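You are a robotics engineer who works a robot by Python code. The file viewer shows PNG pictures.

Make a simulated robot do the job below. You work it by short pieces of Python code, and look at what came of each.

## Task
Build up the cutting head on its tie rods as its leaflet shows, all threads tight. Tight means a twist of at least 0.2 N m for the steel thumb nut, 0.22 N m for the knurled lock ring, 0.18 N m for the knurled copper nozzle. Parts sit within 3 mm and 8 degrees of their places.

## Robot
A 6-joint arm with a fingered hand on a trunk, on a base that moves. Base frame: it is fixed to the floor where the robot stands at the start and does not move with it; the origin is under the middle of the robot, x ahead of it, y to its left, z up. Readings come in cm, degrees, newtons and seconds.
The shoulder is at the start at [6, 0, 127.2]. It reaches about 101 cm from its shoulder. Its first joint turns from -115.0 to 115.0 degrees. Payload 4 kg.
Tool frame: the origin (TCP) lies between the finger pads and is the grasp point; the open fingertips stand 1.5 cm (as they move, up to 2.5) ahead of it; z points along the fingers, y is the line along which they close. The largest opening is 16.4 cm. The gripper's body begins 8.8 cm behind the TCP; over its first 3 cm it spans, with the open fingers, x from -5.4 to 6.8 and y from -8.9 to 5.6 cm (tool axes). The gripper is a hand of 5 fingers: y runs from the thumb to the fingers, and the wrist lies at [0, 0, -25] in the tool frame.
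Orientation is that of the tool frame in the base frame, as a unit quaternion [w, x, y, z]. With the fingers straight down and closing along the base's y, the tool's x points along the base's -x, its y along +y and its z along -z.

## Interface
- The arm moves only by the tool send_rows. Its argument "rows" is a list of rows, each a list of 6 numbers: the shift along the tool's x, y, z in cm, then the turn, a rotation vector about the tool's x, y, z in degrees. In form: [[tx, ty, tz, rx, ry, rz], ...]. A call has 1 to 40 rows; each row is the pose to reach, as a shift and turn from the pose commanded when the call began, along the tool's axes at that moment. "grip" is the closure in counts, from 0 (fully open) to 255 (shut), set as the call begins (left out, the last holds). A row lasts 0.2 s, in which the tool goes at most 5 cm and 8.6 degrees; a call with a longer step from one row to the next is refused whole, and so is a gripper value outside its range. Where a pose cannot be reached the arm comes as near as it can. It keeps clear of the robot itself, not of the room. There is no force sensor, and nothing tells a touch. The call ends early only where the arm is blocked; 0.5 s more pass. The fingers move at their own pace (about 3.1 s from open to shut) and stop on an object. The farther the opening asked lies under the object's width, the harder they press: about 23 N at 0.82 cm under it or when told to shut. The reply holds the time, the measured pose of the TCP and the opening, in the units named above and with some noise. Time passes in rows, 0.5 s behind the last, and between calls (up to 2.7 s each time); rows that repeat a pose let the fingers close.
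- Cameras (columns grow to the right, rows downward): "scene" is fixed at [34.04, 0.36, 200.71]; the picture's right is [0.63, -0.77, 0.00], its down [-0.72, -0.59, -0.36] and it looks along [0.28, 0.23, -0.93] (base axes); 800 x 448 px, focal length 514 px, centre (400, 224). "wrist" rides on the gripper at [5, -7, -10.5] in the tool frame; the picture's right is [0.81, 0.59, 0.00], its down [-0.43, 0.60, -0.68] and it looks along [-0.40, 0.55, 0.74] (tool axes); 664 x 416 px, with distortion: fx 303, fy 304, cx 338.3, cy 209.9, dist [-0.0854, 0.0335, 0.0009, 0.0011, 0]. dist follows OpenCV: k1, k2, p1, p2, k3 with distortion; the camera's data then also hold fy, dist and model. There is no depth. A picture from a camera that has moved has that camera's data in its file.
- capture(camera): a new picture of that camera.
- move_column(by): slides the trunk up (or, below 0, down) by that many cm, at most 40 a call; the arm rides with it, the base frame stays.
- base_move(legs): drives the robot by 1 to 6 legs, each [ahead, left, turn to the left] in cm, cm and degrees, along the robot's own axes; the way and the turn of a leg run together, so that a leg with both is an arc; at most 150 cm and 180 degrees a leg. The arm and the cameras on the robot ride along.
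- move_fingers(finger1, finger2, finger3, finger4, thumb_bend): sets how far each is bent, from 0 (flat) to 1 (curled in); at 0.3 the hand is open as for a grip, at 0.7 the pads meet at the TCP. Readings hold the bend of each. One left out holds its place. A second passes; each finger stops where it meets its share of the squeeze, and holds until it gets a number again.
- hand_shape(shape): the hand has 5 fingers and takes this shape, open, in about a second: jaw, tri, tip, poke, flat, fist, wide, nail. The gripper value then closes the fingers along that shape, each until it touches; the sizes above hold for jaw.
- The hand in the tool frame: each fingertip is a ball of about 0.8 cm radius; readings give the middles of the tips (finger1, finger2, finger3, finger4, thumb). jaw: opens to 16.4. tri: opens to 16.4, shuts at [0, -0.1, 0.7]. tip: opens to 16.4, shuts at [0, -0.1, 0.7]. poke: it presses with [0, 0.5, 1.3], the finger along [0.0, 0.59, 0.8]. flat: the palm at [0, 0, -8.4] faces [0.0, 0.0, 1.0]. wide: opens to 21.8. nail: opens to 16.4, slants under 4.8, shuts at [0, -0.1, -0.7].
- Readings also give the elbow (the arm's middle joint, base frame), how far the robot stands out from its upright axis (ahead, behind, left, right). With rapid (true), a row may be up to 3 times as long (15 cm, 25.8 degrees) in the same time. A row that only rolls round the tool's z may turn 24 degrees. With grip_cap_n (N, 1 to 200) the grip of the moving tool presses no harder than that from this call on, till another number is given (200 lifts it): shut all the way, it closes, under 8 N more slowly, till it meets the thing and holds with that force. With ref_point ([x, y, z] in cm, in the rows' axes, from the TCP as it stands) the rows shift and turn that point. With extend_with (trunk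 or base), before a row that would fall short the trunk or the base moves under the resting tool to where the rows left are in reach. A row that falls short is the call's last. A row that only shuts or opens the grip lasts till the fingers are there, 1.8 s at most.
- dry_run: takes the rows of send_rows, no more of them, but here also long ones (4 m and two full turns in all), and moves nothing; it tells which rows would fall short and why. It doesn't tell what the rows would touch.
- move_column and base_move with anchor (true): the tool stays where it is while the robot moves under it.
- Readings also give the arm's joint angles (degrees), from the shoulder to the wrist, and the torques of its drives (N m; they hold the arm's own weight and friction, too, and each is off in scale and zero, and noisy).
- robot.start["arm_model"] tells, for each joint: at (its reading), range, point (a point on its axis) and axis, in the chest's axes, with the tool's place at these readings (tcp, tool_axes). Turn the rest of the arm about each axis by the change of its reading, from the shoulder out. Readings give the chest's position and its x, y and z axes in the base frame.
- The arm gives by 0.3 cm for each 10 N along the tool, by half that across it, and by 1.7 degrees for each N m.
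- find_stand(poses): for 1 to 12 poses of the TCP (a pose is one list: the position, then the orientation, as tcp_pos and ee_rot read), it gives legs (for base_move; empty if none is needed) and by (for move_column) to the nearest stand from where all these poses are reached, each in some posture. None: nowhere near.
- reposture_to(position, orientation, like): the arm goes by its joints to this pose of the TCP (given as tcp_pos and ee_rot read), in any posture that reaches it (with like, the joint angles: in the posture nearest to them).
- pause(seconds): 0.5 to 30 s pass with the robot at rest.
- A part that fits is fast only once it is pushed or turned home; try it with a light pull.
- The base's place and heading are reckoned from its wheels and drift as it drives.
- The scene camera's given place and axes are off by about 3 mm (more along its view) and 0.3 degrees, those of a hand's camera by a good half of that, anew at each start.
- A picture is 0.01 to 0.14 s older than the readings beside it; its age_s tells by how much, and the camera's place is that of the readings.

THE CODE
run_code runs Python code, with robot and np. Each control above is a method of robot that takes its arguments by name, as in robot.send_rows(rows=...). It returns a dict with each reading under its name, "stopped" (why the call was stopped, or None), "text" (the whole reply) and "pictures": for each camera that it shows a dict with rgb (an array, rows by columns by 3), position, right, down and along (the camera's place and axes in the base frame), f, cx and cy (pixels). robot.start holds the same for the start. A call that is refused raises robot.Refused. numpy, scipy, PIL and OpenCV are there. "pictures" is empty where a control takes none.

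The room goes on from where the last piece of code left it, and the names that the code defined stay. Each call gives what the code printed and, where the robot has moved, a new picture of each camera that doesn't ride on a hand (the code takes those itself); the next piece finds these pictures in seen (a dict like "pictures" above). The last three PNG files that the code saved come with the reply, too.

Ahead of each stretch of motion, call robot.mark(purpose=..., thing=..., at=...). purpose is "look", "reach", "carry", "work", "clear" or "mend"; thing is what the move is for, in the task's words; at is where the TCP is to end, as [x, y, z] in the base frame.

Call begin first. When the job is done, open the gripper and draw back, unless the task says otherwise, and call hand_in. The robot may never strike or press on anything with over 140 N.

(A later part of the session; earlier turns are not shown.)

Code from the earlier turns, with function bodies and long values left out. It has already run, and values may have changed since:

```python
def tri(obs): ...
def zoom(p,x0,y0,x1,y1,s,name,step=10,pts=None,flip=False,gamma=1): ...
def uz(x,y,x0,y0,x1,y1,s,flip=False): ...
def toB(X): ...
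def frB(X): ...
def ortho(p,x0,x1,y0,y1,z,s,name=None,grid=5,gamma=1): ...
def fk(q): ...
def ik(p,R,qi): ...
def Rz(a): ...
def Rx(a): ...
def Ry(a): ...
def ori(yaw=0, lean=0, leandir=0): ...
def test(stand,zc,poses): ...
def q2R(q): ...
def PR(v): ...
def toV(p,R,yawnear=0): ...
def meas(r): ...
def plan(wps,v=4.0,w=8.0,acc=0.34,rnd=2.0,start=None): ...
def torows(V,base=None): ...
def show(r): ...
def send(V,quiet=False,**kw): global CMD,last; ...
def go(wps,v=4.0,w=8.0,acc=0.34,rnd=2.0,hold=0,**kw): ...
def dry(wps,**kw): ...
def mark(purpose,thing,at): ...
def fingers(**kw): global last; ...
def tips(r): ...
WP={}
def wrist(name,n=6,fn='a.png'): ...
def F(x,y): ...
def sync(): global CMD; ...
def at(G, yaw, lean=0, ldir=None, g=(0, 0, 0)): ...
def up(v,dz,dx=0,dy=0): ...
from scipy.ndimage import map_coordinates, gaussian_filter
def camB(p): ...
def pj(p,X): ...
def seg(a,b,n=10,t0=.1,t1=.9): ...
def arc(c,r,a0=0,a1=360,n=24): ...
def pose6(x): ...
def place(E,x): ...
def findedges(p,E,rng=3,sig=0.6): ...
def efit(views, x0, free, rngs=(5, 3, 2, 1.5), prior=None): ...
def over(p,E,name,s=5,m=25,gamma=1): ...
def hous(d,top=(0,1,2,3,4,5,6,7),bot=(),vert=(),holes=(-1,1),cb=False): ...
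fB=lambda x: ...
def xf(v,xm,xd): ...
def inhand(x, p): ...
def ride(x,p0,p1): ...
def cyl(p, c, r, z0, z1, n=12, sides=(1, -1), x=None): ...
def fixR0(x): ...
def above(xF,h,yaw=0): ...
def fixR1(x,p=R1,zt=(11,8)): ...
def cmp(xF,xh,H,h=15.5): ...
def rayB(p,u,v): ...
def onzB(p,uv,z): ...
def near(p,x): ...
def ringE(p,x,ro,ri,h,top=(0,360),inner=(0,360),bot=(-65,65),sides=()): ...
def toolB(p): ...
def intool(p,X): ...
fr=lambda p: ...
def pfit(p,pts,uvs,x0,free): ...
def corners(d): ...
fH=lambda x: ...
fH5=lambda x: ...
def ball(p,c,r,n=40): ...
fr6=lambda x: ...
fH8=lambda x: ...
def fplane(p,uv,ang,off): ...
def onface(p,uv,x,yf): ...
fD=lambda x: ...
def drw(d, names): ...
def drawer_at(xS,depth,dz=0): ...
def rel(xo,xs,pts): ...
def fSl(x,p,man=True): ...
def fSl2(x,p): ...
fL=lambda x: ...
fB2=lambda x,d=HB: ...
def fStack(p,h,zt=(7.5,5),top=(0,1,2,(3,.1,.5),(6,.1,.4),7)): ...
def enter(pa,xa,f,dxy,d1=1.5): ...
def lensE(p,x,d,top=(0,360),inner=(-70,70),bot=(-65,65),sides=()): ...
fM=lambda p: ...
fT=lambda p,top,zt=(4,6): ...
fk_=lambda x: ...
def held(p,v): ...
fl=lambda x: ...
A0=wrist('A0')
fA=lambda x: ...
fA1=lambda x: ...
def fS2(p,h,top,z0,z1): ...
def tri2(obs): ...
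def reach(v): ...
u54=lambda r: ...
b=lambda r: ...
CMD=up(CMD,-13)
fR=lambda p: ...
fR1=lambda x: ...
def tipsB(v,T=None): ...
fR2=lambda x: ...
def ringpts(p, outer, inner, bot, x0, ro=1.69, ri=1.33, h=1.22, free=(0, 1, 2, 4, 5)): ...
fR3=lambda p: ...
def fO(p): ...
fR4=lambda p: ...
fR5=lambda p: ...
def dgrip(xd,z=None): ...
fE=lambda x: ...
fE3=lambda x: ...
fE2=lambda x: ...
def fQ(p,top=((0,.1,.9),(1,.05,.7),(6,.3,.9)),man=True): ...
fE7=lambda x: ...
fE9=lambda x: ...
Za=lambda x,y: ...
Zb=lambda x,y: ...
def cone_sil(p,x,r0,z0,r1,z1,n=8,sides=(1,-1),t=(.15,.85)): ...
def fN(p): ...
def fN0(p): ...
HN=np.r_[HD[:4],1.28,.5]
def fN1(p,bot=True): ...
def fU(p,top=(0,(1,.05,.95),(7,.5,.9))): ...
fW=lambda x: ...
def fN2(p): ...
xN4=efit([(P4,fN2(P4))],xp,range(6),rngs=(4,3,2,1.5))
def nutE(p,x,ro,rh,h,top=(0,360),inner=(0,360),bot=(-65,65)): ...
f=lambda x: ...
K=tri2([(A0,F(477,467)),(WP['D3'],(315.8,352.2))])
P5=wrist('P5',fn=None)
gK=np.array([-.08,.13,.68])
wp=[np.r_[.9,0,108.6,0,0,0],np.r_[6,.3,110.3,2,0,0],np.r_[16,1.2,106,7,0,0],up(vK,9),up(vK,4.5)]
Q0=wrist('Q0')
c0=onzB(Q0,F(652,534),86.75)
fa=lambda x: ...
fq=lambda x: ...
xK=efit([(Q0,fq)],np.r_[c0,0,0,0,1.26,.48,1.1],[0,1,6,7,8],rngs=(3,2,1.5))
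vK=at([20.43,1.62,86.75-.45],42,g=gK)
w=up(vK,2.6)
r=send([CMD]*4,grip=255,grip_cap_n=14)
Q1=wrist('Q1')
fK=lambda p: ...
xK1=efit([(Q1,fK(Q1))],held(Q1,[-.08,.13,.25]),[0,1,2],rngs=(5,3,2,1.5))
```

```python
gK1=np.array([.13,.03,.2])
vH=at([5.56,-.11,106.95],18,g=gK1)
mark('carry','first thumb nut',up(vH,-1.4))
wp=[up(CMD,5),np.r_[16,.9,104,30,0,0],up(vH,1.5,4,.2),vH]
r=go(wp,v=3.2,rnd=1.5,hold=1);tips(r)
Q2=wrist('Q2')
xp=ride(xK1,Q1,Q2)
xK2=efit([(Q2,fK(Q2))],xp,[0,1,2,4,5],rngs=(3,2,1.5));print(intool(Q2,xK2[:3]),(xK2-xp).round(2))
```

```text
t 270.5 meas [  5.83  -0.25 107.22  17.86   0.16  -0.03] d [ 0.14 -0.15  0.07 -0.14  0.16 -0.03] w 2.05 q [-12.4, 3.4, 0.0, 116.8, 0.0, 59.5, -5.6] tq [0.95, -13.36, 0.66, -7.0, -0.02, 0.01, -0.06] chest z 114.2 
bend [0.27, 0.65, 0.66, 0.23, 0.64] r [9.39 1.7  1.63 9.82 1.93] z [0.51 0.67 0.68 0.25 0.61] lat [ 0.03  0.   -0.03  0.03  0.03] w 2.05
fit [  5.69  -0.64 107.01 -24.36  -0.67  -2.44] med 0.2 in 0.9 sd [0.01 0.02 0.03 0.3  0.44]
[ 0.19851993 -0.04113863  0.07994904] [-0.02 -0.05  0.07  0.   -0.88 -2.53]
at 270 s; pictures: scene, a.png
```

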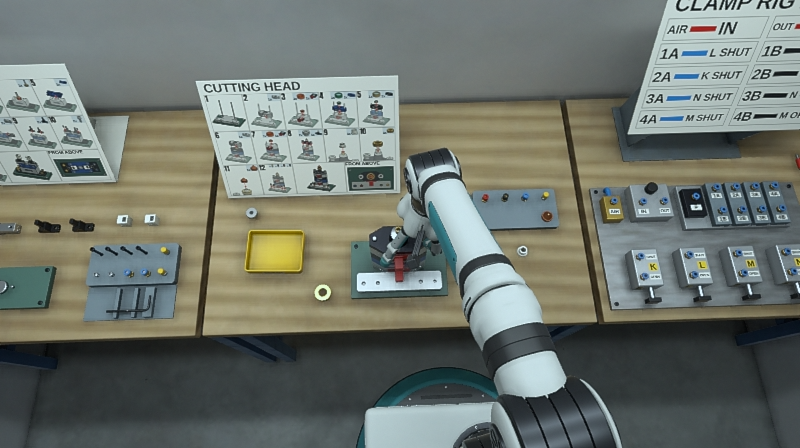

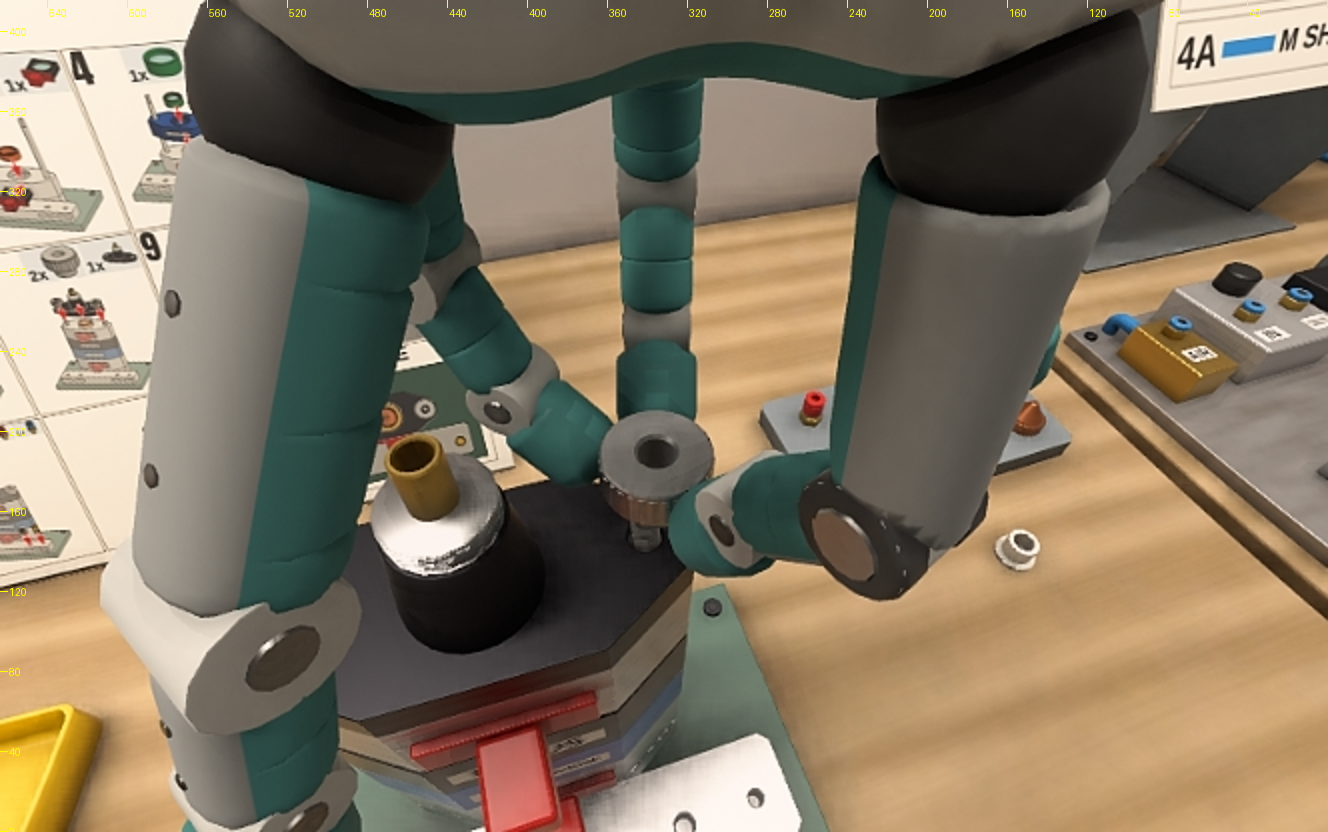

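```python
def fP(p,top=((0,.7,.95),1,(2,.05,.9),(5,.15,.45)),bot=((1,.05,.95),(2,.05,.9))):
    def f(x):
        a=near(p,x)
        E=[place(np.r_[hous(HN,top=top,bot=bot,holes=()),arc([0,0,0],1.95,a-70,a+70,14),arc([0,0,3.84],1.37,a+70,a+130,6),arc([0,0,3.84],1.37,a-130,a-70,6),arc([0,0,3.84],.58,a-60,a+60,6)],x),cyl(p,(0,0),.58,4.1,5.1,6,x=x)]
        return np.concatenate(E)
    return f
xP=efit([(Q2,fP(Q2))],np.r_[.76,-.05,102.76,-.5,0,0],[0,1,2,3],rngs=(5,4,3,2,1.5))
rodE=lambda p,x,s:np.r_[cyl(p,(4.8*s,0),.4,.2,.8,5,x=x),place(np.r_[arc([4.8*s,0,.95],.36,n=12),arc([4.8*s,0,0],.55,n=16)],x)]
over(Q2,np.r_[fP(Q2)(xP),rodE(Q2,xP,1)],'b.png',gamma=.6)
xK2=efit([(Q2,fK(Q2))],xp,[0,1,2],rngs=(3,2,1.5));print(intool(Q2,xK2[:3]))
zoom(Q2,300,125,375,215,12,'c.png',flip=True,gamma=.6,pts=pj(Q2,np.r_[rodE(Q2,xP,1),fK(Q2)(xK2)][:,:3]))
print(rel(xK2,xP,[[0,0,0],[0,0,-1.85]]))
```

```text
fit [  0.74  -0.09 102.74  -1.4    0.     0.  ] med 0.26 in 0.92 sd [0.   0.01 0.02 0.1 ]
fit [  5.7   -0.62 106.98 -24.36   0.21   0.09] med 0.24 in 0.83 sd [0.01 0.02 0.02]
[ 0.17757802 -0.02856     0.10851461]
[[ 4.98 -0.41  4.24]
 [ 4.98 -0.4   2.39]]
at 270 s; pictures: b.png, c.png
```

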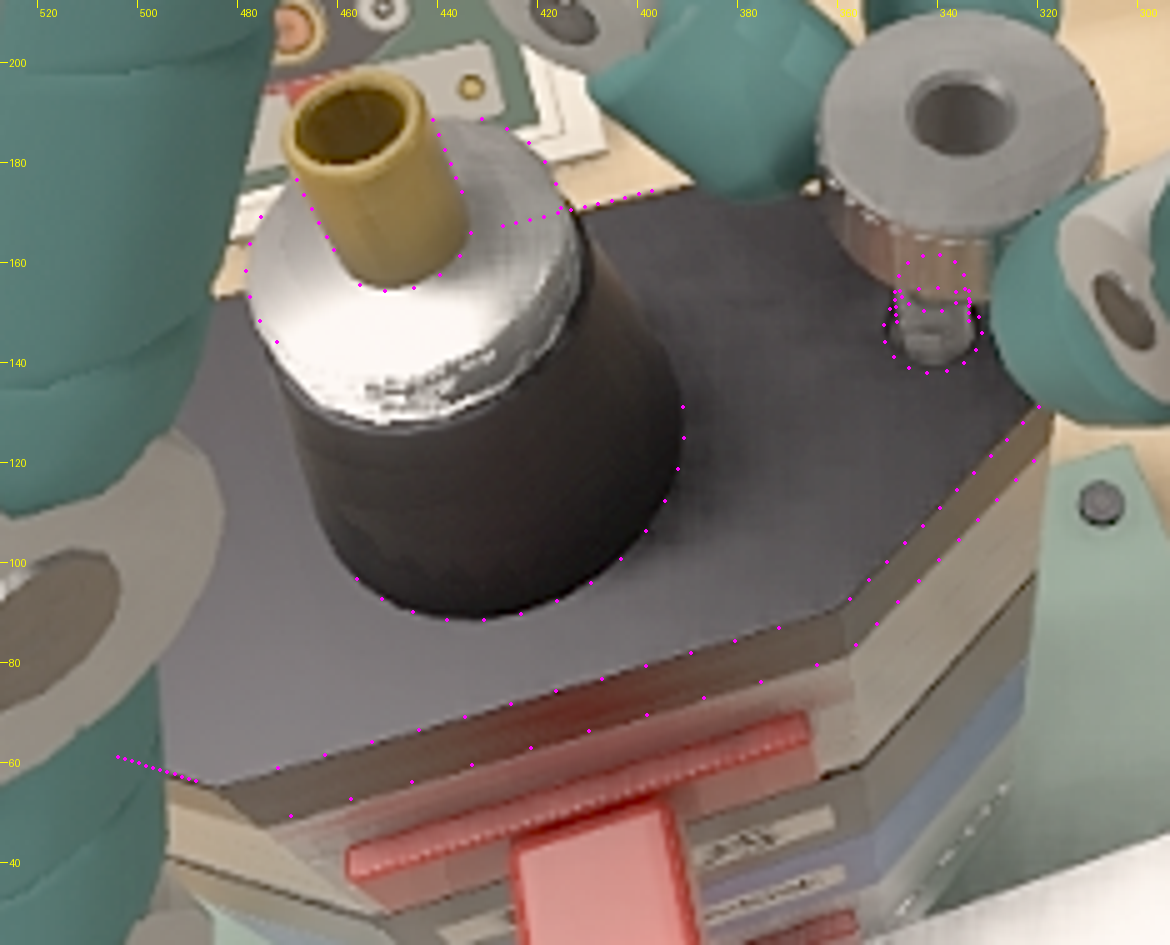

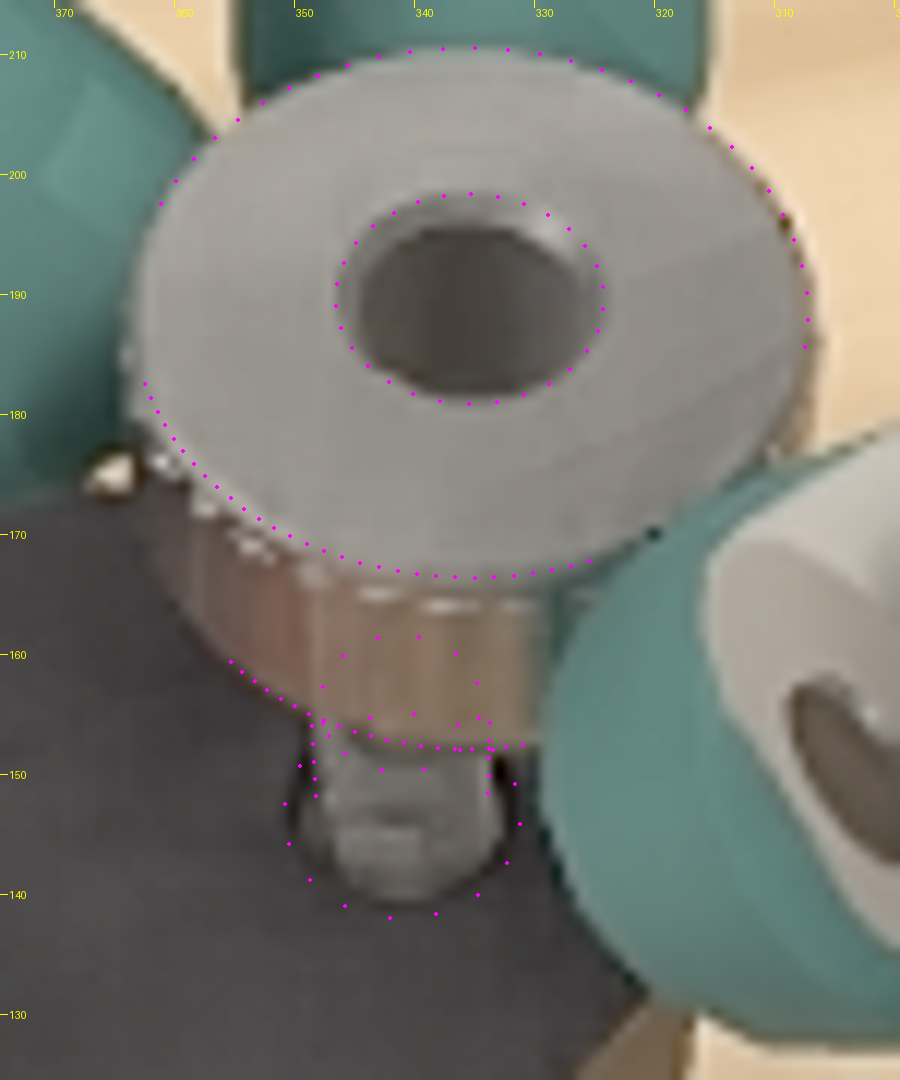

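```python
fP1=lambda p:fP(p,top=(1,(2,.05,.9),(5,.05,.2)),bot=((1,.05,.95),(2,.05,.9)))
xP=efit([(Q2,fP1(Q2))],np.r_[.76,-.05,102.76,-.5,0,0],[0,1,2,3],rngs=(3,2,1.5))
t,R=pose6(xP);rod=t+R@[4.8,0,.96];print(rod)
d=rod+[0,0,1.85+.2]-xK2[:3];print(d)
r=go([up(CMD,-.6,d[0],d[1]),up(CMD,d[2],d[0],d[1])],v=.7,rnd=.1)
Q3=wrist('Q3',fn=None)
xK3=efit([(Q3,fK(Q3))],ride(xK2,Q2,Q3),[0,1,2],rngs=(3,2,1.5))
xP3=efit([(Q3,fP1(Q3))],xP,[0,1,2,3],rngs=(4,3,2,1.5))
print(rel(xK3,xP3,[[0,0,0]]))
over(Q3,np.r_[fP1(Q3)(xP3),rodE(Q3,xP3,1)[-16:]],'b.png',gamma=.6)
```

```text
fit [  0.74  -0.1  102.74  -1.32   0.     0.  ] med 0.28 in 0.91 sd [0.   0.01 0.02 0.1 ]
[  5.53540958  -0.21015027 103.70094736]
[-0.16919123  0.41250282 -1.22725616]
t 271.6 meas [  5.69   0.37 105.82  17.86   0.16  -0.03] d [ 0.16  0.06 -0.1  -0.14  0.16 -0.03] w 2.05 q [-12.6, 5.2, 0.0, 116.7, 0.0, 57.9, -5.4] tq [1.66, -14.24, 0.7, -6.66, 0.12, -0.16, -0.06] chest z 114.2 
fit [  5.27   0.03 105.82 -24.27   0.19   0.06] med 0.28 in 0.85 sd [0.01 0.02 0.02]
fit [  0.57   0.03 102.84  -7.98   0.     0.  ] med 0.16 in 0.87 sd [0.   0.01 0.02 0.16]
[[4.65 0.65 2.98]]
at 272 s; pictures: scene, b.png
```

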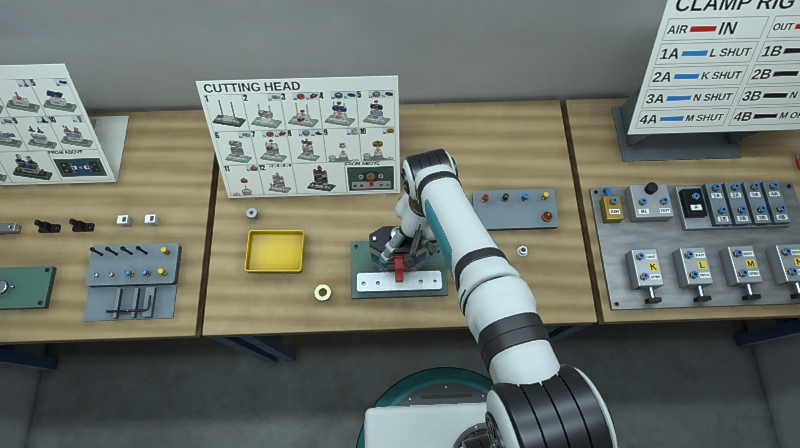

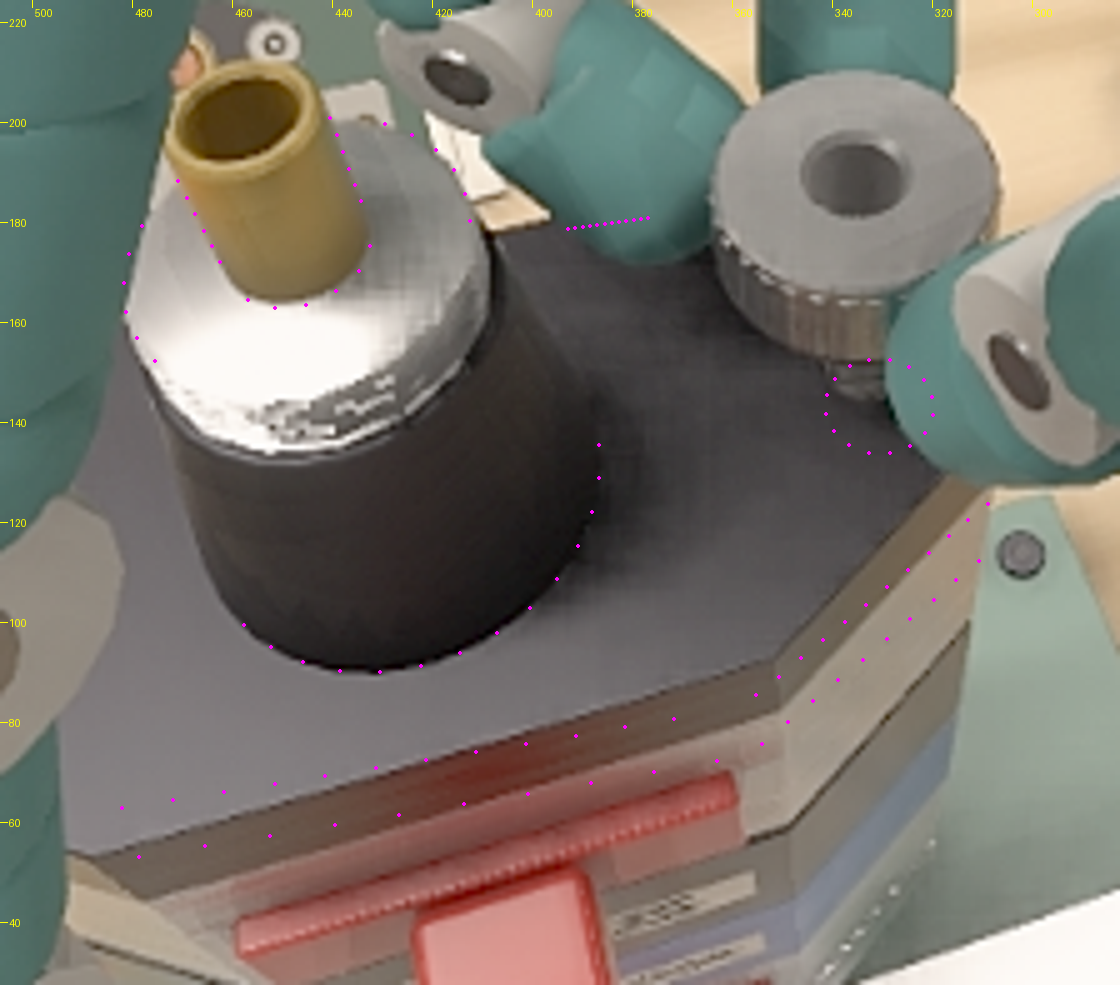

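```python
def escore(p,E):
    findedges(p,E[:1],1)
    u=pj(p,E[:,:3]);t=pj(p,E[:,:3]+E[:,3:]*.01)-u;t/=np.linalg.norm(t,axis=1)[:,None];n=np.c_[-t[:,1],t[:,0]]
    G=0
    for c_ in range(3):
        a=map_coordinates(p['g'][c_],(u+.7*n).T[::-1],order=1,mode='nearest');b_=map_coordinates(p['g'][c_],(u-.7*n).T[::-1],order=1,mode='nearest');G=G+(a-b_)**2
    return np.sqrt(np.sqrt(G)).mean()
def gfit(p,f,x0,free,R=.5,st=.07,rngs=(2,1.5,1.5),zs=(0,)):
    x0=np.array(x0,float);E0_=f(x0);best=(-1,)
    for dz in zs:
      for dx in np.arange(-R,R+1e-6,st):
        for dy in np.arange(-R,R+1e-6,st):
            E=E0_.copy();E[:,:3]+=[dx,dy,dz];s=escore(p,E)
            if s>best[0]: best=(s,dx,dy,dz)
    x0[:3]+=best[1:]
    return efit([(p,f)],x0,free,rngs=rngs)
fP1=lambda p:fP(p,top=(1,(2,.05,.9)),bot=((1,.05,.95),(2,.05,.9)))
for p,xk in((Q2,xK2),(Q3,xK3)):
    xP3=gfit(p,fP1(p),np.r_[.74,-.07,102.76,-.6,0,0],[0,1,2,3],zs=(-.15,0,.15))
    print(rel(xk,xP3,[[0,0,0]]))
over(Q3,np.r_[fP1(Q3)(xP3),rodE(Q3,xP3,1)[-16:]],'b.png',gamma=.6)
zoom(Q3,300,125,375,215,12,'c.png',flip=True,gamma=.6,pts=pj(Q3,np.r_[rodE(Q3,xP3,1)[-16:],fK(Q3)(xK3)][:,:3]))
```

```text
fit [  0.74  -0.12 102.8   -1.1    0.     0.  ] med 0.26 in 0.92 sd [0.   0.01 0.02 0.11]
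[[ 4.97 -0.4   4.18]]
fit [  0.59  -0.04 102.97  -0.91   0.     0.  ] med 0.25 in 0.93 sd [0.   0.01 0.02 0.1 ]
[[4.68 0.14 2.85]]
at 272 s; pictures: b.png, c.png
```

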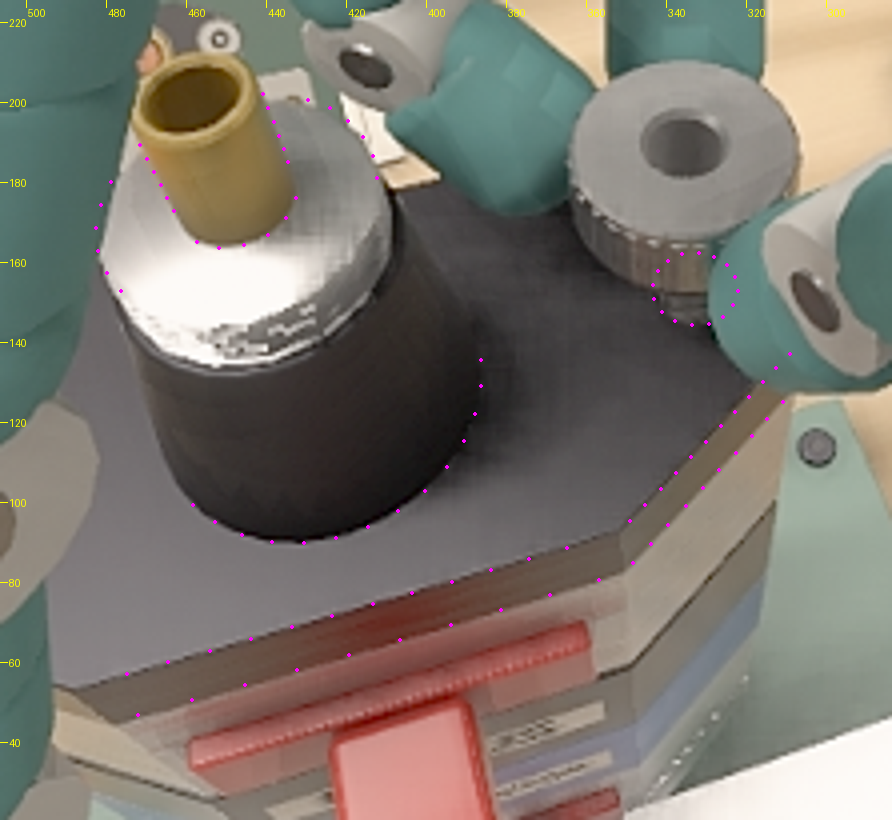

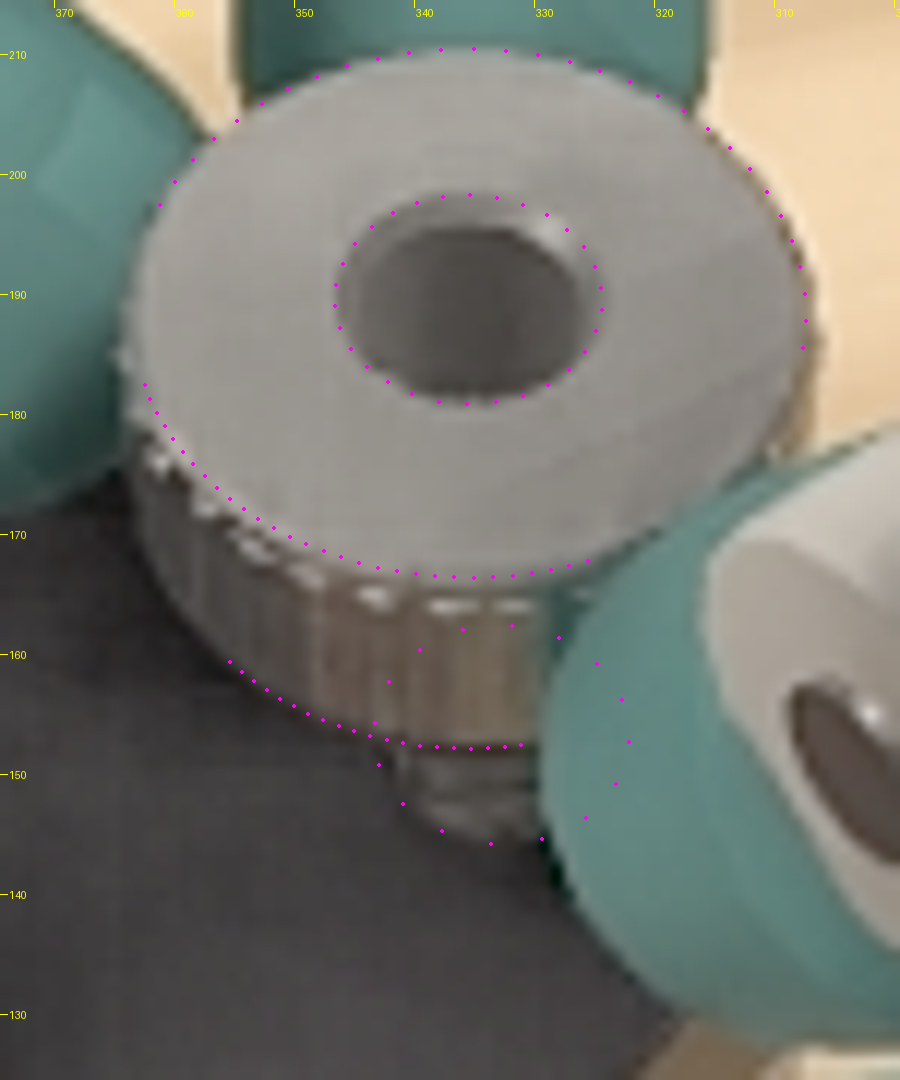

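```python
r=go([up(CMD,0,.09,-.12),up(CMD,-.4,.09,-.12)],v=.25,rnd=.05)
def nutcheck(name,xk,pk,fp=fP1,show_=True):
    p=wrist(name,fn=None);xp=ride(xk,pk,p)
    xk=efit([(p,fK(p))],xp,[0,1,2],rngs=(4,3,2,1.5))
    xt=efit([(p,fK(p))],xk,[0,1,2,4,5],rngs=(2,1.5))
    xq=gfit(p,fp(p),np.r_[.74,-.07,102.8,-.7,0,0],[0,1,2,3],zs=(-.15,0,.15))
    print('slip',(xk-xp).round(2),'rel',rel(xk,xq,[[0,0,0]]),'tool',intool(p,xk[:3]).round(2))
    if show_: over(p,np.r_[fp(p)(xq),fK(p)(xk)],'b.png',gamma=.6)
    return p,xk,xq
Q4,xK4,xP4=nutcheck('Q4',xK3,Q3);tips(r)
```

```text
t 272.7 meas [  5.58   0.1  105.5   17.86   0.16  -0.03] d [-0.03 -0.09 -0.02 -0.14  0.16 -0.03] w 2.05 q [-12.6, 5.3, 0.0, 117.1, 0.0, 57.4, -5.5] tq [1.23, -13.64, 0.75, -6.9, 0.22, -0.41, -0.04] chest z 114.2 
fit [  5.57  -0.19 105.48 -24.28   0.17   0.03] med 0.28 in 0.85 sd [0.01 0.02 0.02]
fit [  5.57  -0.16 105.43 -24.28   0.23  -3.28] med 0.18 in 0.93 sd [0.01 0.02 0.03 0.28 0.44]
fit [  0.8   -0.16 102.99  -0.94   0.     0.  ] med 0.22 in 0.92 sd [0.   0.01 0.02 0.1 ]
slip [ 0.    0.   -0.01  0.    0.    0.  ] rel [[4.77 0.04 2.49]] tool [ 0.17 -0.01  0.15]
bend [0.27, 0.65, 0.66, 0.24, 0.64] r [9.39 1.74 1.63 9.68 1.93] z [0.51 0.59 0.68 0.49 0.61] lat [ 0.03 -0.   -0.03  0.02  0.03] w 2.05
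at 273 s; pictures: scene, b.png
```

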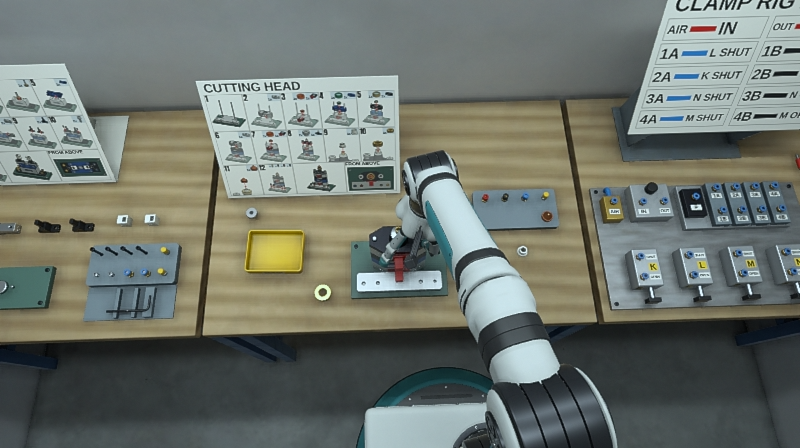

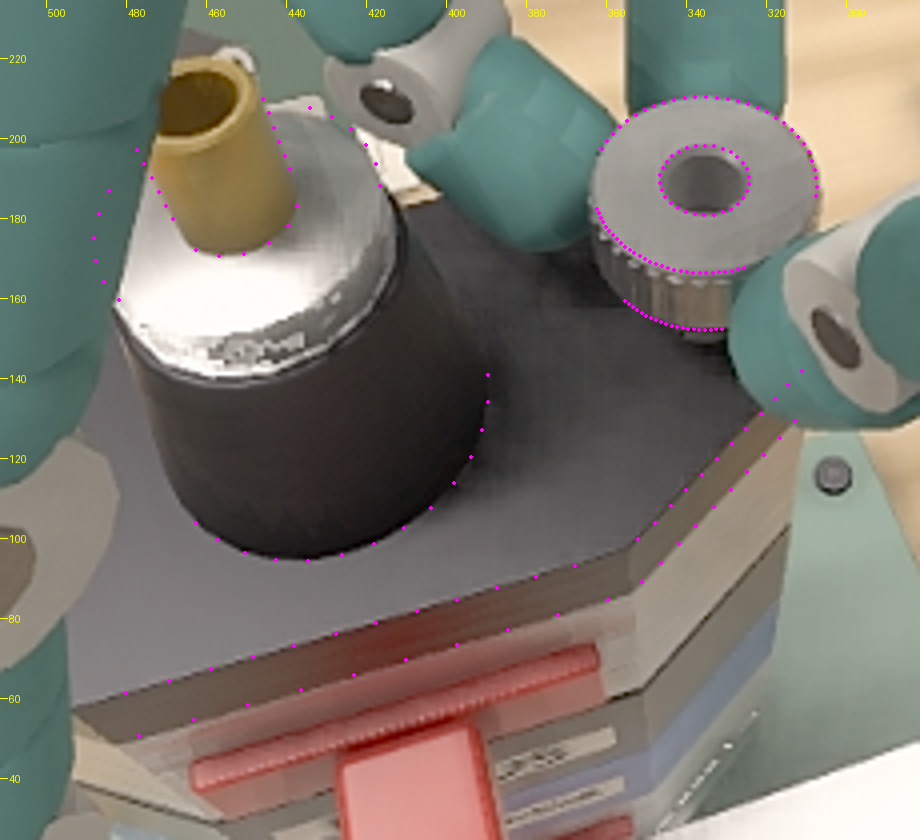

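```python
r=go([up(CMD,-.3,.02,-.03)],v=.25)
Q5,xK5,xP5=nutcheck('Q5',xK4,Q4);tips(r)
```

```text
t 273.6 meas [  5.57   0.14 105.28  17.86   0.25   0.03] d [-0.06 -0.03  0.06 -0.14  0.25  0.03] w 2.05 q [-12.6, 5.4, 0.0, 117.3, 0.0, 57.0, -5.5] tq [0.94, -12.2, 0.69, -5.81, 0.32, -0.16, -0.03] chest z 114.21 
fit [  5.44  -0.14 105.34 -24.28   0.26   0.06] med 0.25 in 0.82 sd [0.01 0.02 0.02]
fit [  5.46  -0.06 105.24 -24.28   0.74  -3.15] med 0.19 in 0.93 sd [0.01 0.02 0.02 0.29 0.46]
fit [  0.67  -0.   102.93  -0.91   0.     0.  ] med 0.22 in 0.93 sd [0.   0.01 0.02 0.1 ]
slip [-0.01 -0.07  0.14  0.    0.    0.  ] rel [[ 4.78 -0.06  2.41]] tool [ 0.2  -0.07  0.01]
bend [0.27, 0.65, 0.66, 0.24, 0.64] r [9.39 1.74 1.63 9.68 1.93] z [0.51 0.59 0.68 0.49 0.61] lat [ 0.03 -0.   -0.03  0.02  0.03] w 2.05
at 274 s; pictures: scene, b.png
```

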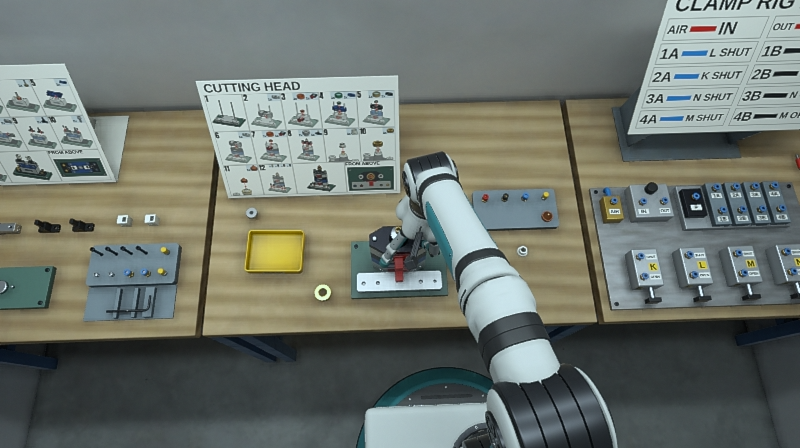

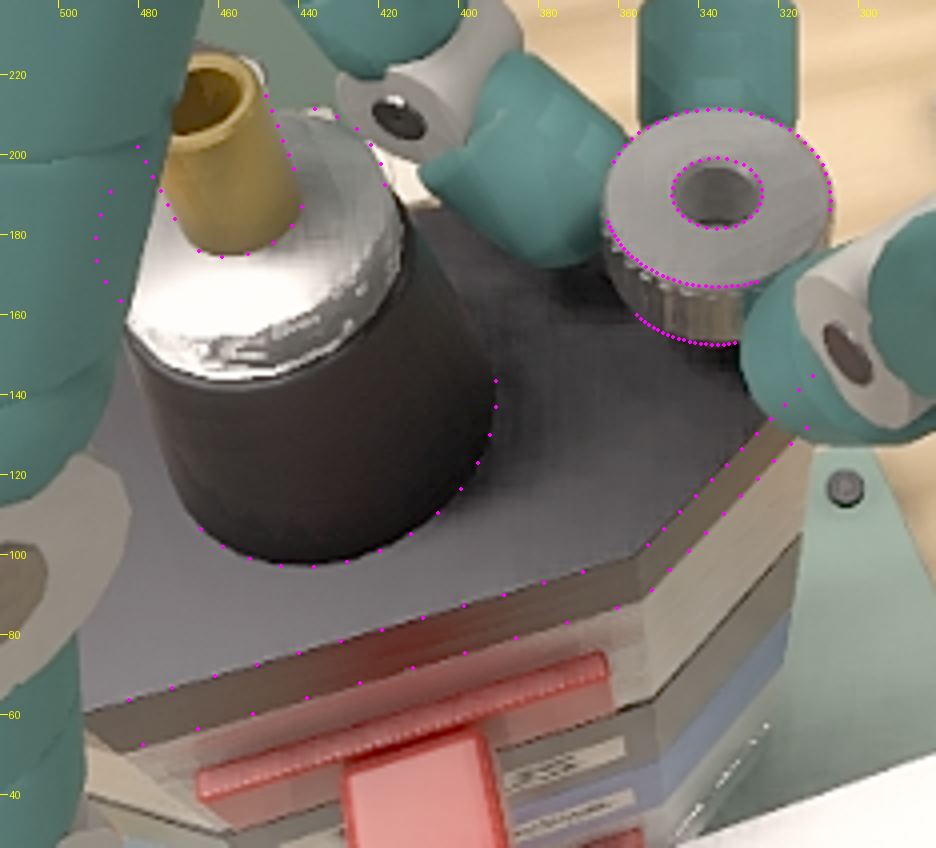

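```python
def axis_of(v,g): p,R=PR(v);return p+R@np.array(g)
gK1=np.array([.14,-.02,.1])
AX=axis_of(CMD,gK1);print(AX)
mark('work','first thumb nut',CMD)
V=[at(AX-[0,0,.04*i/9],18-8*i,g=gK1) for i in range(1,10)]
r=send(V);tips(r)
Q6=wrist('Q6')
```

```text
[  5.50674905   0.10185983 105.12274384]
t 275.7 meas [  5.73  -0.14 105.38 -54.06   0.23  -0.01] d [ 0.13 -0.14  0.2  -0.06  0.23 -0.01] w 2.07 q [-12.5, 5.1, 0.0, 117.6, 0.1, 56.9, 66.3] tq [-0.01, -13.07, 0.69, -5.97, 1.03, -0.26, -0.04] chest z 114.14 
bend [0.27, 0.65, 0.66, 0.25, 0.64] r [9.39 1.74 1.63 9.59 1.93] z [0.51 0.59 0.68 0.42 0.61] lat [ 0.03 -0.   -0.03  0.11  0.03] w 2.07
at 276 s; pictures: scene, a.png
```

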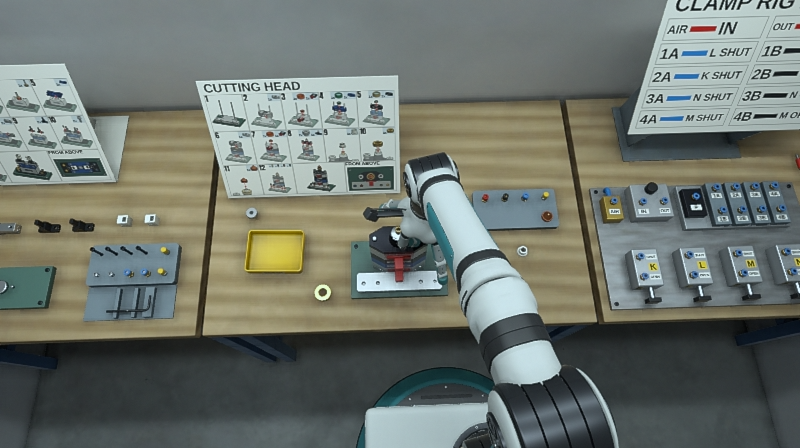

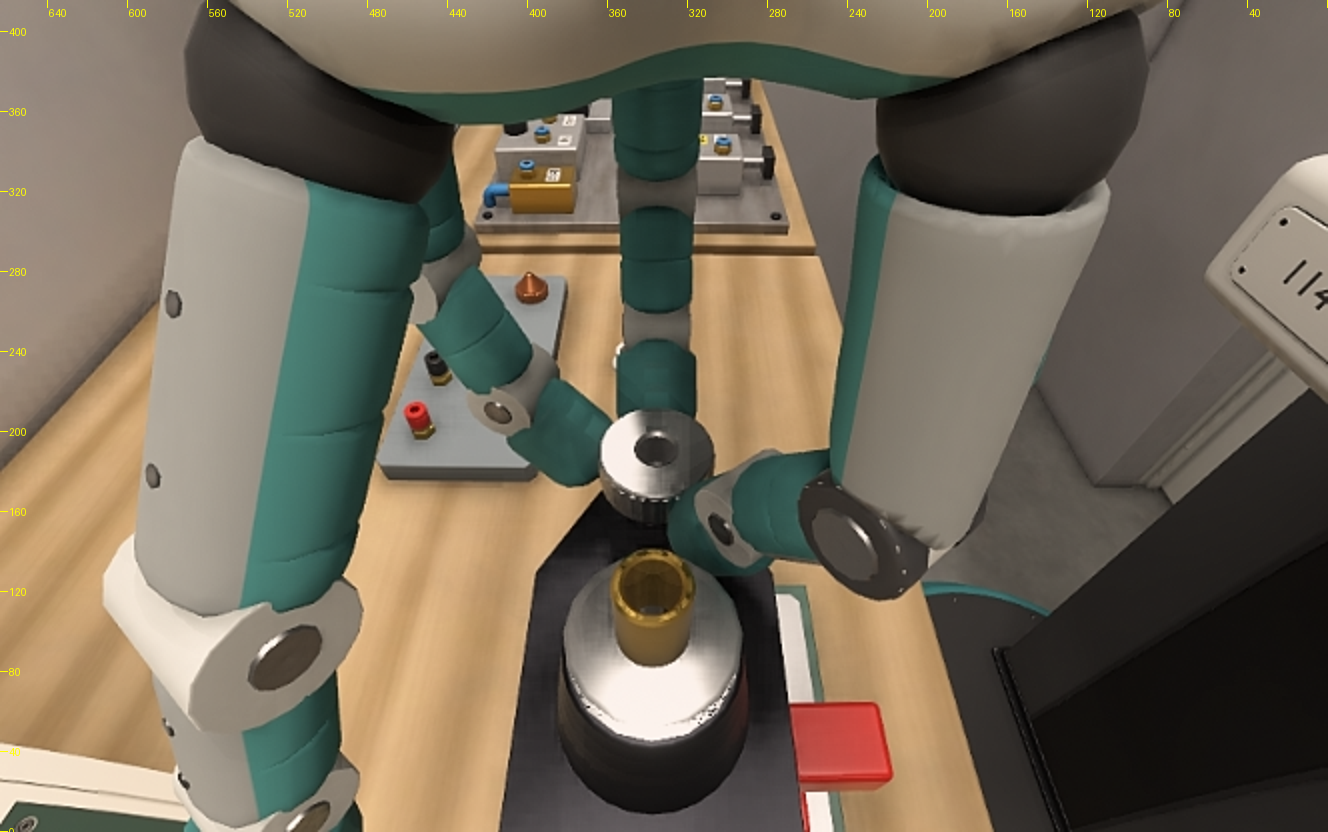

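```python
def stroke(ax,z,y0,y1,opn=199,cap=14,press=.12,step=18,lead=3,pic=None,quiet=False):
    # open, turn back to y0, (picture), grip, turn to y1 by pure rolls
    P=lambda y,zz:np.r_[ax[0],ax[1],zz,y,0,0]
    s=np.sign(y0-CMD[3]);yc=CMD[3]
    V=[P(yc+.2*s,z),P(yc+.5*s,z)];n=int(np.ceil(abs(y0-yc)/23.))
    V+=[P(y,z) for y in np.linspace(yc+.5*s,y0,n+1)[1:]]
    r=send(V,grip=opn,quiet=True)
    if r['stopped']: return r
    if pic: wrist(pic,fn=None)
    s=np.sign(y1-y0)
    V=[P(y0+s*.3*(i+1),z-(press if i==lead-1 else 0)) for i in range(lead)];n=int(np.ceil(abs(y1-y0)/step))
    V+=[P(y,z-press) for y in np.linspace(V[-1][3],y1,n+1)[1:]]
    r=send(V,grip=255,grip_cap_n=cap,quiet=True)
    T=np.array(r['fingertips']);m=toV(*meas(r),CMD[3])
    print('t',r['clock'],'d',(m-CMD).round(2),'tq',r['joint torques'],'w',r['grip_width'],'tips',T[[1,2,4]].tolist(),r['stopped'] or '')
    return r
axR=np.array([5.57,.02])
r=stroke(axR,105.3,18,-54,pic='Q7')
r=stroke(axR,105.28,18,-54,pic='Q8')
fKo=lambda p:(lambda x:ringE(p,x,1.26,.5,1.12,bot=(-45,25)))
def nutheight(p,fp=fP1,s=1,h0=2.3,fn=None,fk=None):
    xq=gfit(p,fp(p),np.r_[.74,-.07,102.8,-.7,0,0],[0,1,2,3],zs=(-.15,0,.15))
    t,R=pose6(xq);f=(fk or fKo)(p)
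    xk=gfit(p,f,np.r_[t+R@[4.8*s,0,h0],0,0,0],[0,1,2],R=.35)
    # height where the line of sight through the nut's centre passes the rod's axis
    C=camB(p)[0];d=xk[:3]-C;a=t+R@[4.8*s,0,0];k=((a[:2]-C[:2])@d[:2])/(d[:2]@d[:2])
    print('rel',rel(xk,xq,[[0,0,0]]),'h on axis',round(C[2]+k*d[2]-a[2],3),'tool',intool(p,xk[:3]).round(2))
    if fn: over(p,np.r_[fp(p)(xq),f(xk)],fn,gamma=.6)
    return xk,xq
nutheight(Q5,fk=fK);nutheight(WP['Q7']);nutheight(WP['Q8'],fn='b.png')
```

```text
t 279.9 d [-0.11 -0.04 -0.04 -0.06  0.11 -0.12] tq [1.25, -15.59, 0.78, -7.07, 0.14, 0.21, -0.02] w 2.25 tips [[1.14, 1.42, 0.64], [-1.17, 1.56, 0.61], [0.03, -1.67, 0.6]] 
t 284.0 d [-0.06 -0.18 -0.11 -0.31 -0.01 -0.11] tq [2.62, -14.77, 0.7, -6.92, -0.56, 0.13, 0.0] w 2.02 tips [[1.22, 1.3, 0.62], [-1.12, 1.46, 0.59], [0.05, -1.8, 0.69]] 
fit [  0.67  -0.   102.93  -0.91   0.     0.  ] med 0.22 in 0.93 sd [0.   0.01 0.02 0.1 ]
fit [  5.44  -0.16 105.36   0.     0.     0.  ] med 0.25 in 0.84 sd [0.01 0.02 0.02]
rel [[ 4.77 -0.08  2.44]] h on axis 2.336 tool [ 0.21 -0.09 -0.02]
fit [  0.72  -0.09 103.11  -0.98   0.     0.  ] med 0.25 in 0.89 sd [0.   0.01 0.02 0.11]
fit [  5.51  -0.17 105.45   0.     0.     0.  ] med 0.15 in 0.89 sd [0.01 0.02 0.02]
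rel [[4.79 0.   2.35]] h on axis 2.347 tool [-0.03  0.09  0.1 ]
fit [  0.71  -0.09 103.1   -0.98   0.     0.  ] med 0.28 in 0.84 sd [0.   0.01 0.02 0.11]
fit [  5.52  -0.16 105.43   0.     0.     0.  ] med 0.14 in 0.85 sd [0.01 0.02 0.02]
rel [[4.8  0.01 2.32]] h on axis 2.337 tool [-0.01  0.15  0.09]
at 284 s; pictures: scene, b.png
```

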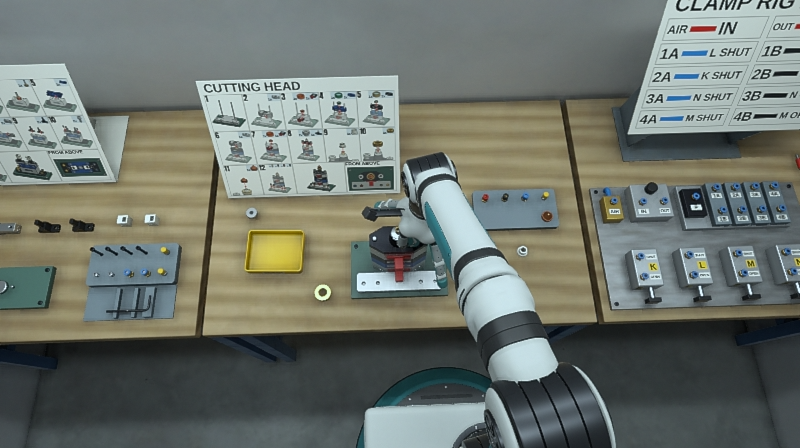

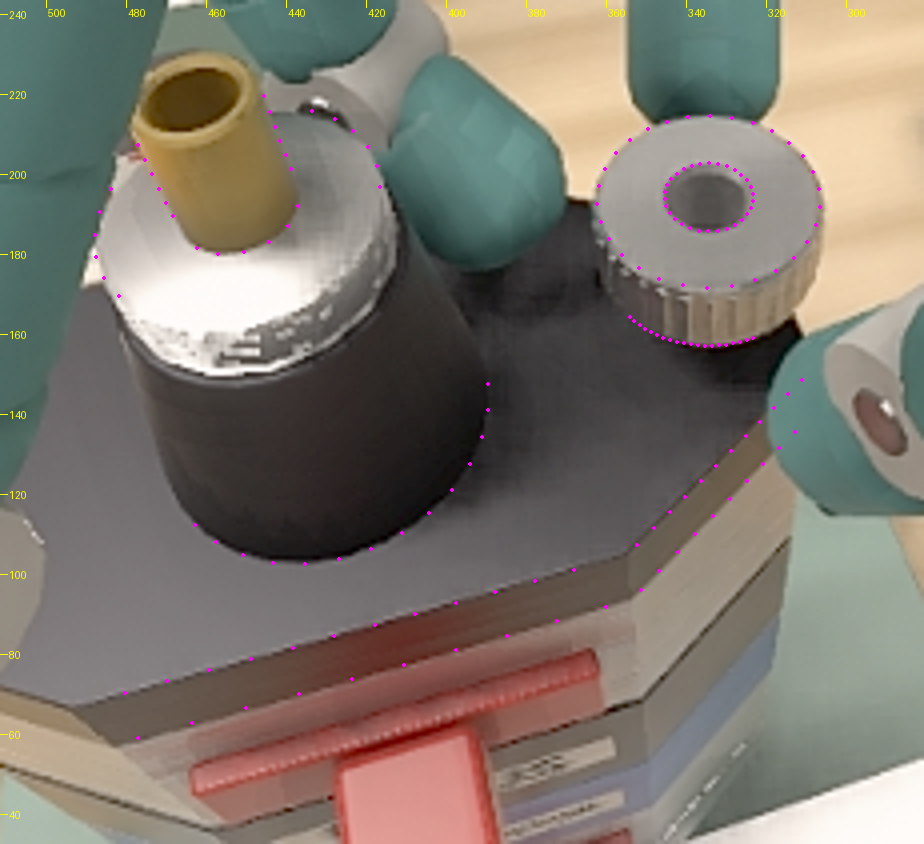

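```python
P=lambda y,zz:np.r_[axR[0],axR[1],zz,y,0,0]
z=105.25
r=send([P(-53.8,z),P(-53.5,z)]+[P(y,z) for y in np.linspace(-53.5,18,5)[1:]],grip=199,quiet=True);tips(r)
wrist('Q9',fn=None)
r=send([P(17.7,z),P(17.4,z-.05)],grip=255,grip_cap_n=14);tips(r)
r=send([P(y,z-.15) for y in np.linspace(17.4,-54,5)[1:]]);tips(r)
r=stroke(axR,105.22,18,-54,pic='Q10',lead=4)
r=stroke(axR,105.2,18,-54,pic='Q11',lead=4)
for n in('Q9','Q10','Q11'): nutheight(WP[n])
```

```text
bend [0.0, 0.61, 0.61, 0.07, 0.61] r [11.8   2.67  2.59 11.51  2.6 ] z [-1.02  0.59  0.56 -0.72  0.69] lat [ 0.05  0.1   0.08 -0.08  0.05] w 3.66
t 286.6 meas [  5.52  -0.08 105.3   17.5    0.13  -0.19] d [-0.05 -0.1   0.1   0.1   0.13 -0.19] w 1.9 q [-12.7, 5.3, 0.0, 117.5, 0.0, 57.0, -5.0] tq [0.95, -13.02, 0.88, -5.8, 0.25, 0.19, -0.01] chest z 114.15 
bend [0.0, 0.64, 0.64, 0.0, 0.65] r [11.92  1.77  1.99 11.88  2.02] z [-1.16  0.78  0.78 -1.13  0.72] lat [0.09 0.07 0.06 0.01 0.02] w 1.9
t 287.9 meas [  5.63  -0.13 105.05 -54.22   0.33  -0.25] d [ 0.06 -0.15 -0.05 -0.22  0.33 -0.25] w 2.26 q [-12.8, 5.2, 0.0, 117.9, -0.3, 56.6, 67.0] tq [0.66, -14.03, 0.79, -6.49, 0.41, -0.04, -0.02] chest z 114.14 
bend [0.24, 0.65, 0.65, 0.24, 0.64] r [9.81 1.85 1.85 9.8  1.81] z [0.29 0.54 0.72 0.3  0.54] lat [ 0.02  0.01 -0.08  0.04  0.03] w 2.26
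t 291.8 d [ 0.03 -0.01 -0.07 -0.06  0.22 -0.13] tq [0.68, -12.81, 0.95, -5.98, 0.4, 0.04, 0.02] w 2.06 tips [[0.96, 1.4, 0.68], [-0.97, 1.52, 0.67], [-0.08, -1.82, 0.57]] 
t 295.5 d [-0.1   0.04 -0.07 -0.15  0.11 -0.01] tq [0.75, -13.94, 0.88, -6.7, 0.34, 0.01, -0.04] w 2.14 tips [[1.11, 1.43, 0.69], [-0.99, 1.51, 0.55], [0.0, -1.77, 0.55]] 
fit [  0.9   -0.15 102.96  -0.98   0.     0.  ] med 0.27 in 0.86 sd [0.   0.01 0.02 0.11]
fit [  5.69  -0.24 105.27   0.     0.     0.  ] med 0.17 in 0.85 sd [0.01 0.02 0.02]
rel [[ 4.79 -0.    2.31]] h on axis 2.304 tool [0.03 0.09 0.04]
fit [  0.76  -0.1  102.99  -0.93   0.     0.  ] med 0.27 in 0.89 sd [0.   0.01 0.02 0.11]
fit [  5.56  -0.17 105.24   0.     0.     0.  ] med 0.14 in 0.81 sd [0.01 0.02 0.02]
rel [[4.8  0.01 2.25]] h on axis 2.266 tool [0.04 0.09 0.02]
fit [  0.85  -0.12 102.98  -0.91   0.     0.  ] med 0.32 in 0.91 sd [0.   0.01 0.02 0.11]
fit [  5.64  -0.18 105.21   0.     0.     0.  ] med 0.12 in 0.88 sd [0.01 0.02 0.02]
rel [[4.79 0.01 2.23]] h on axis 2.235 tool [0.04 0.11 0.04]
at 295 s; pictures: scene
```

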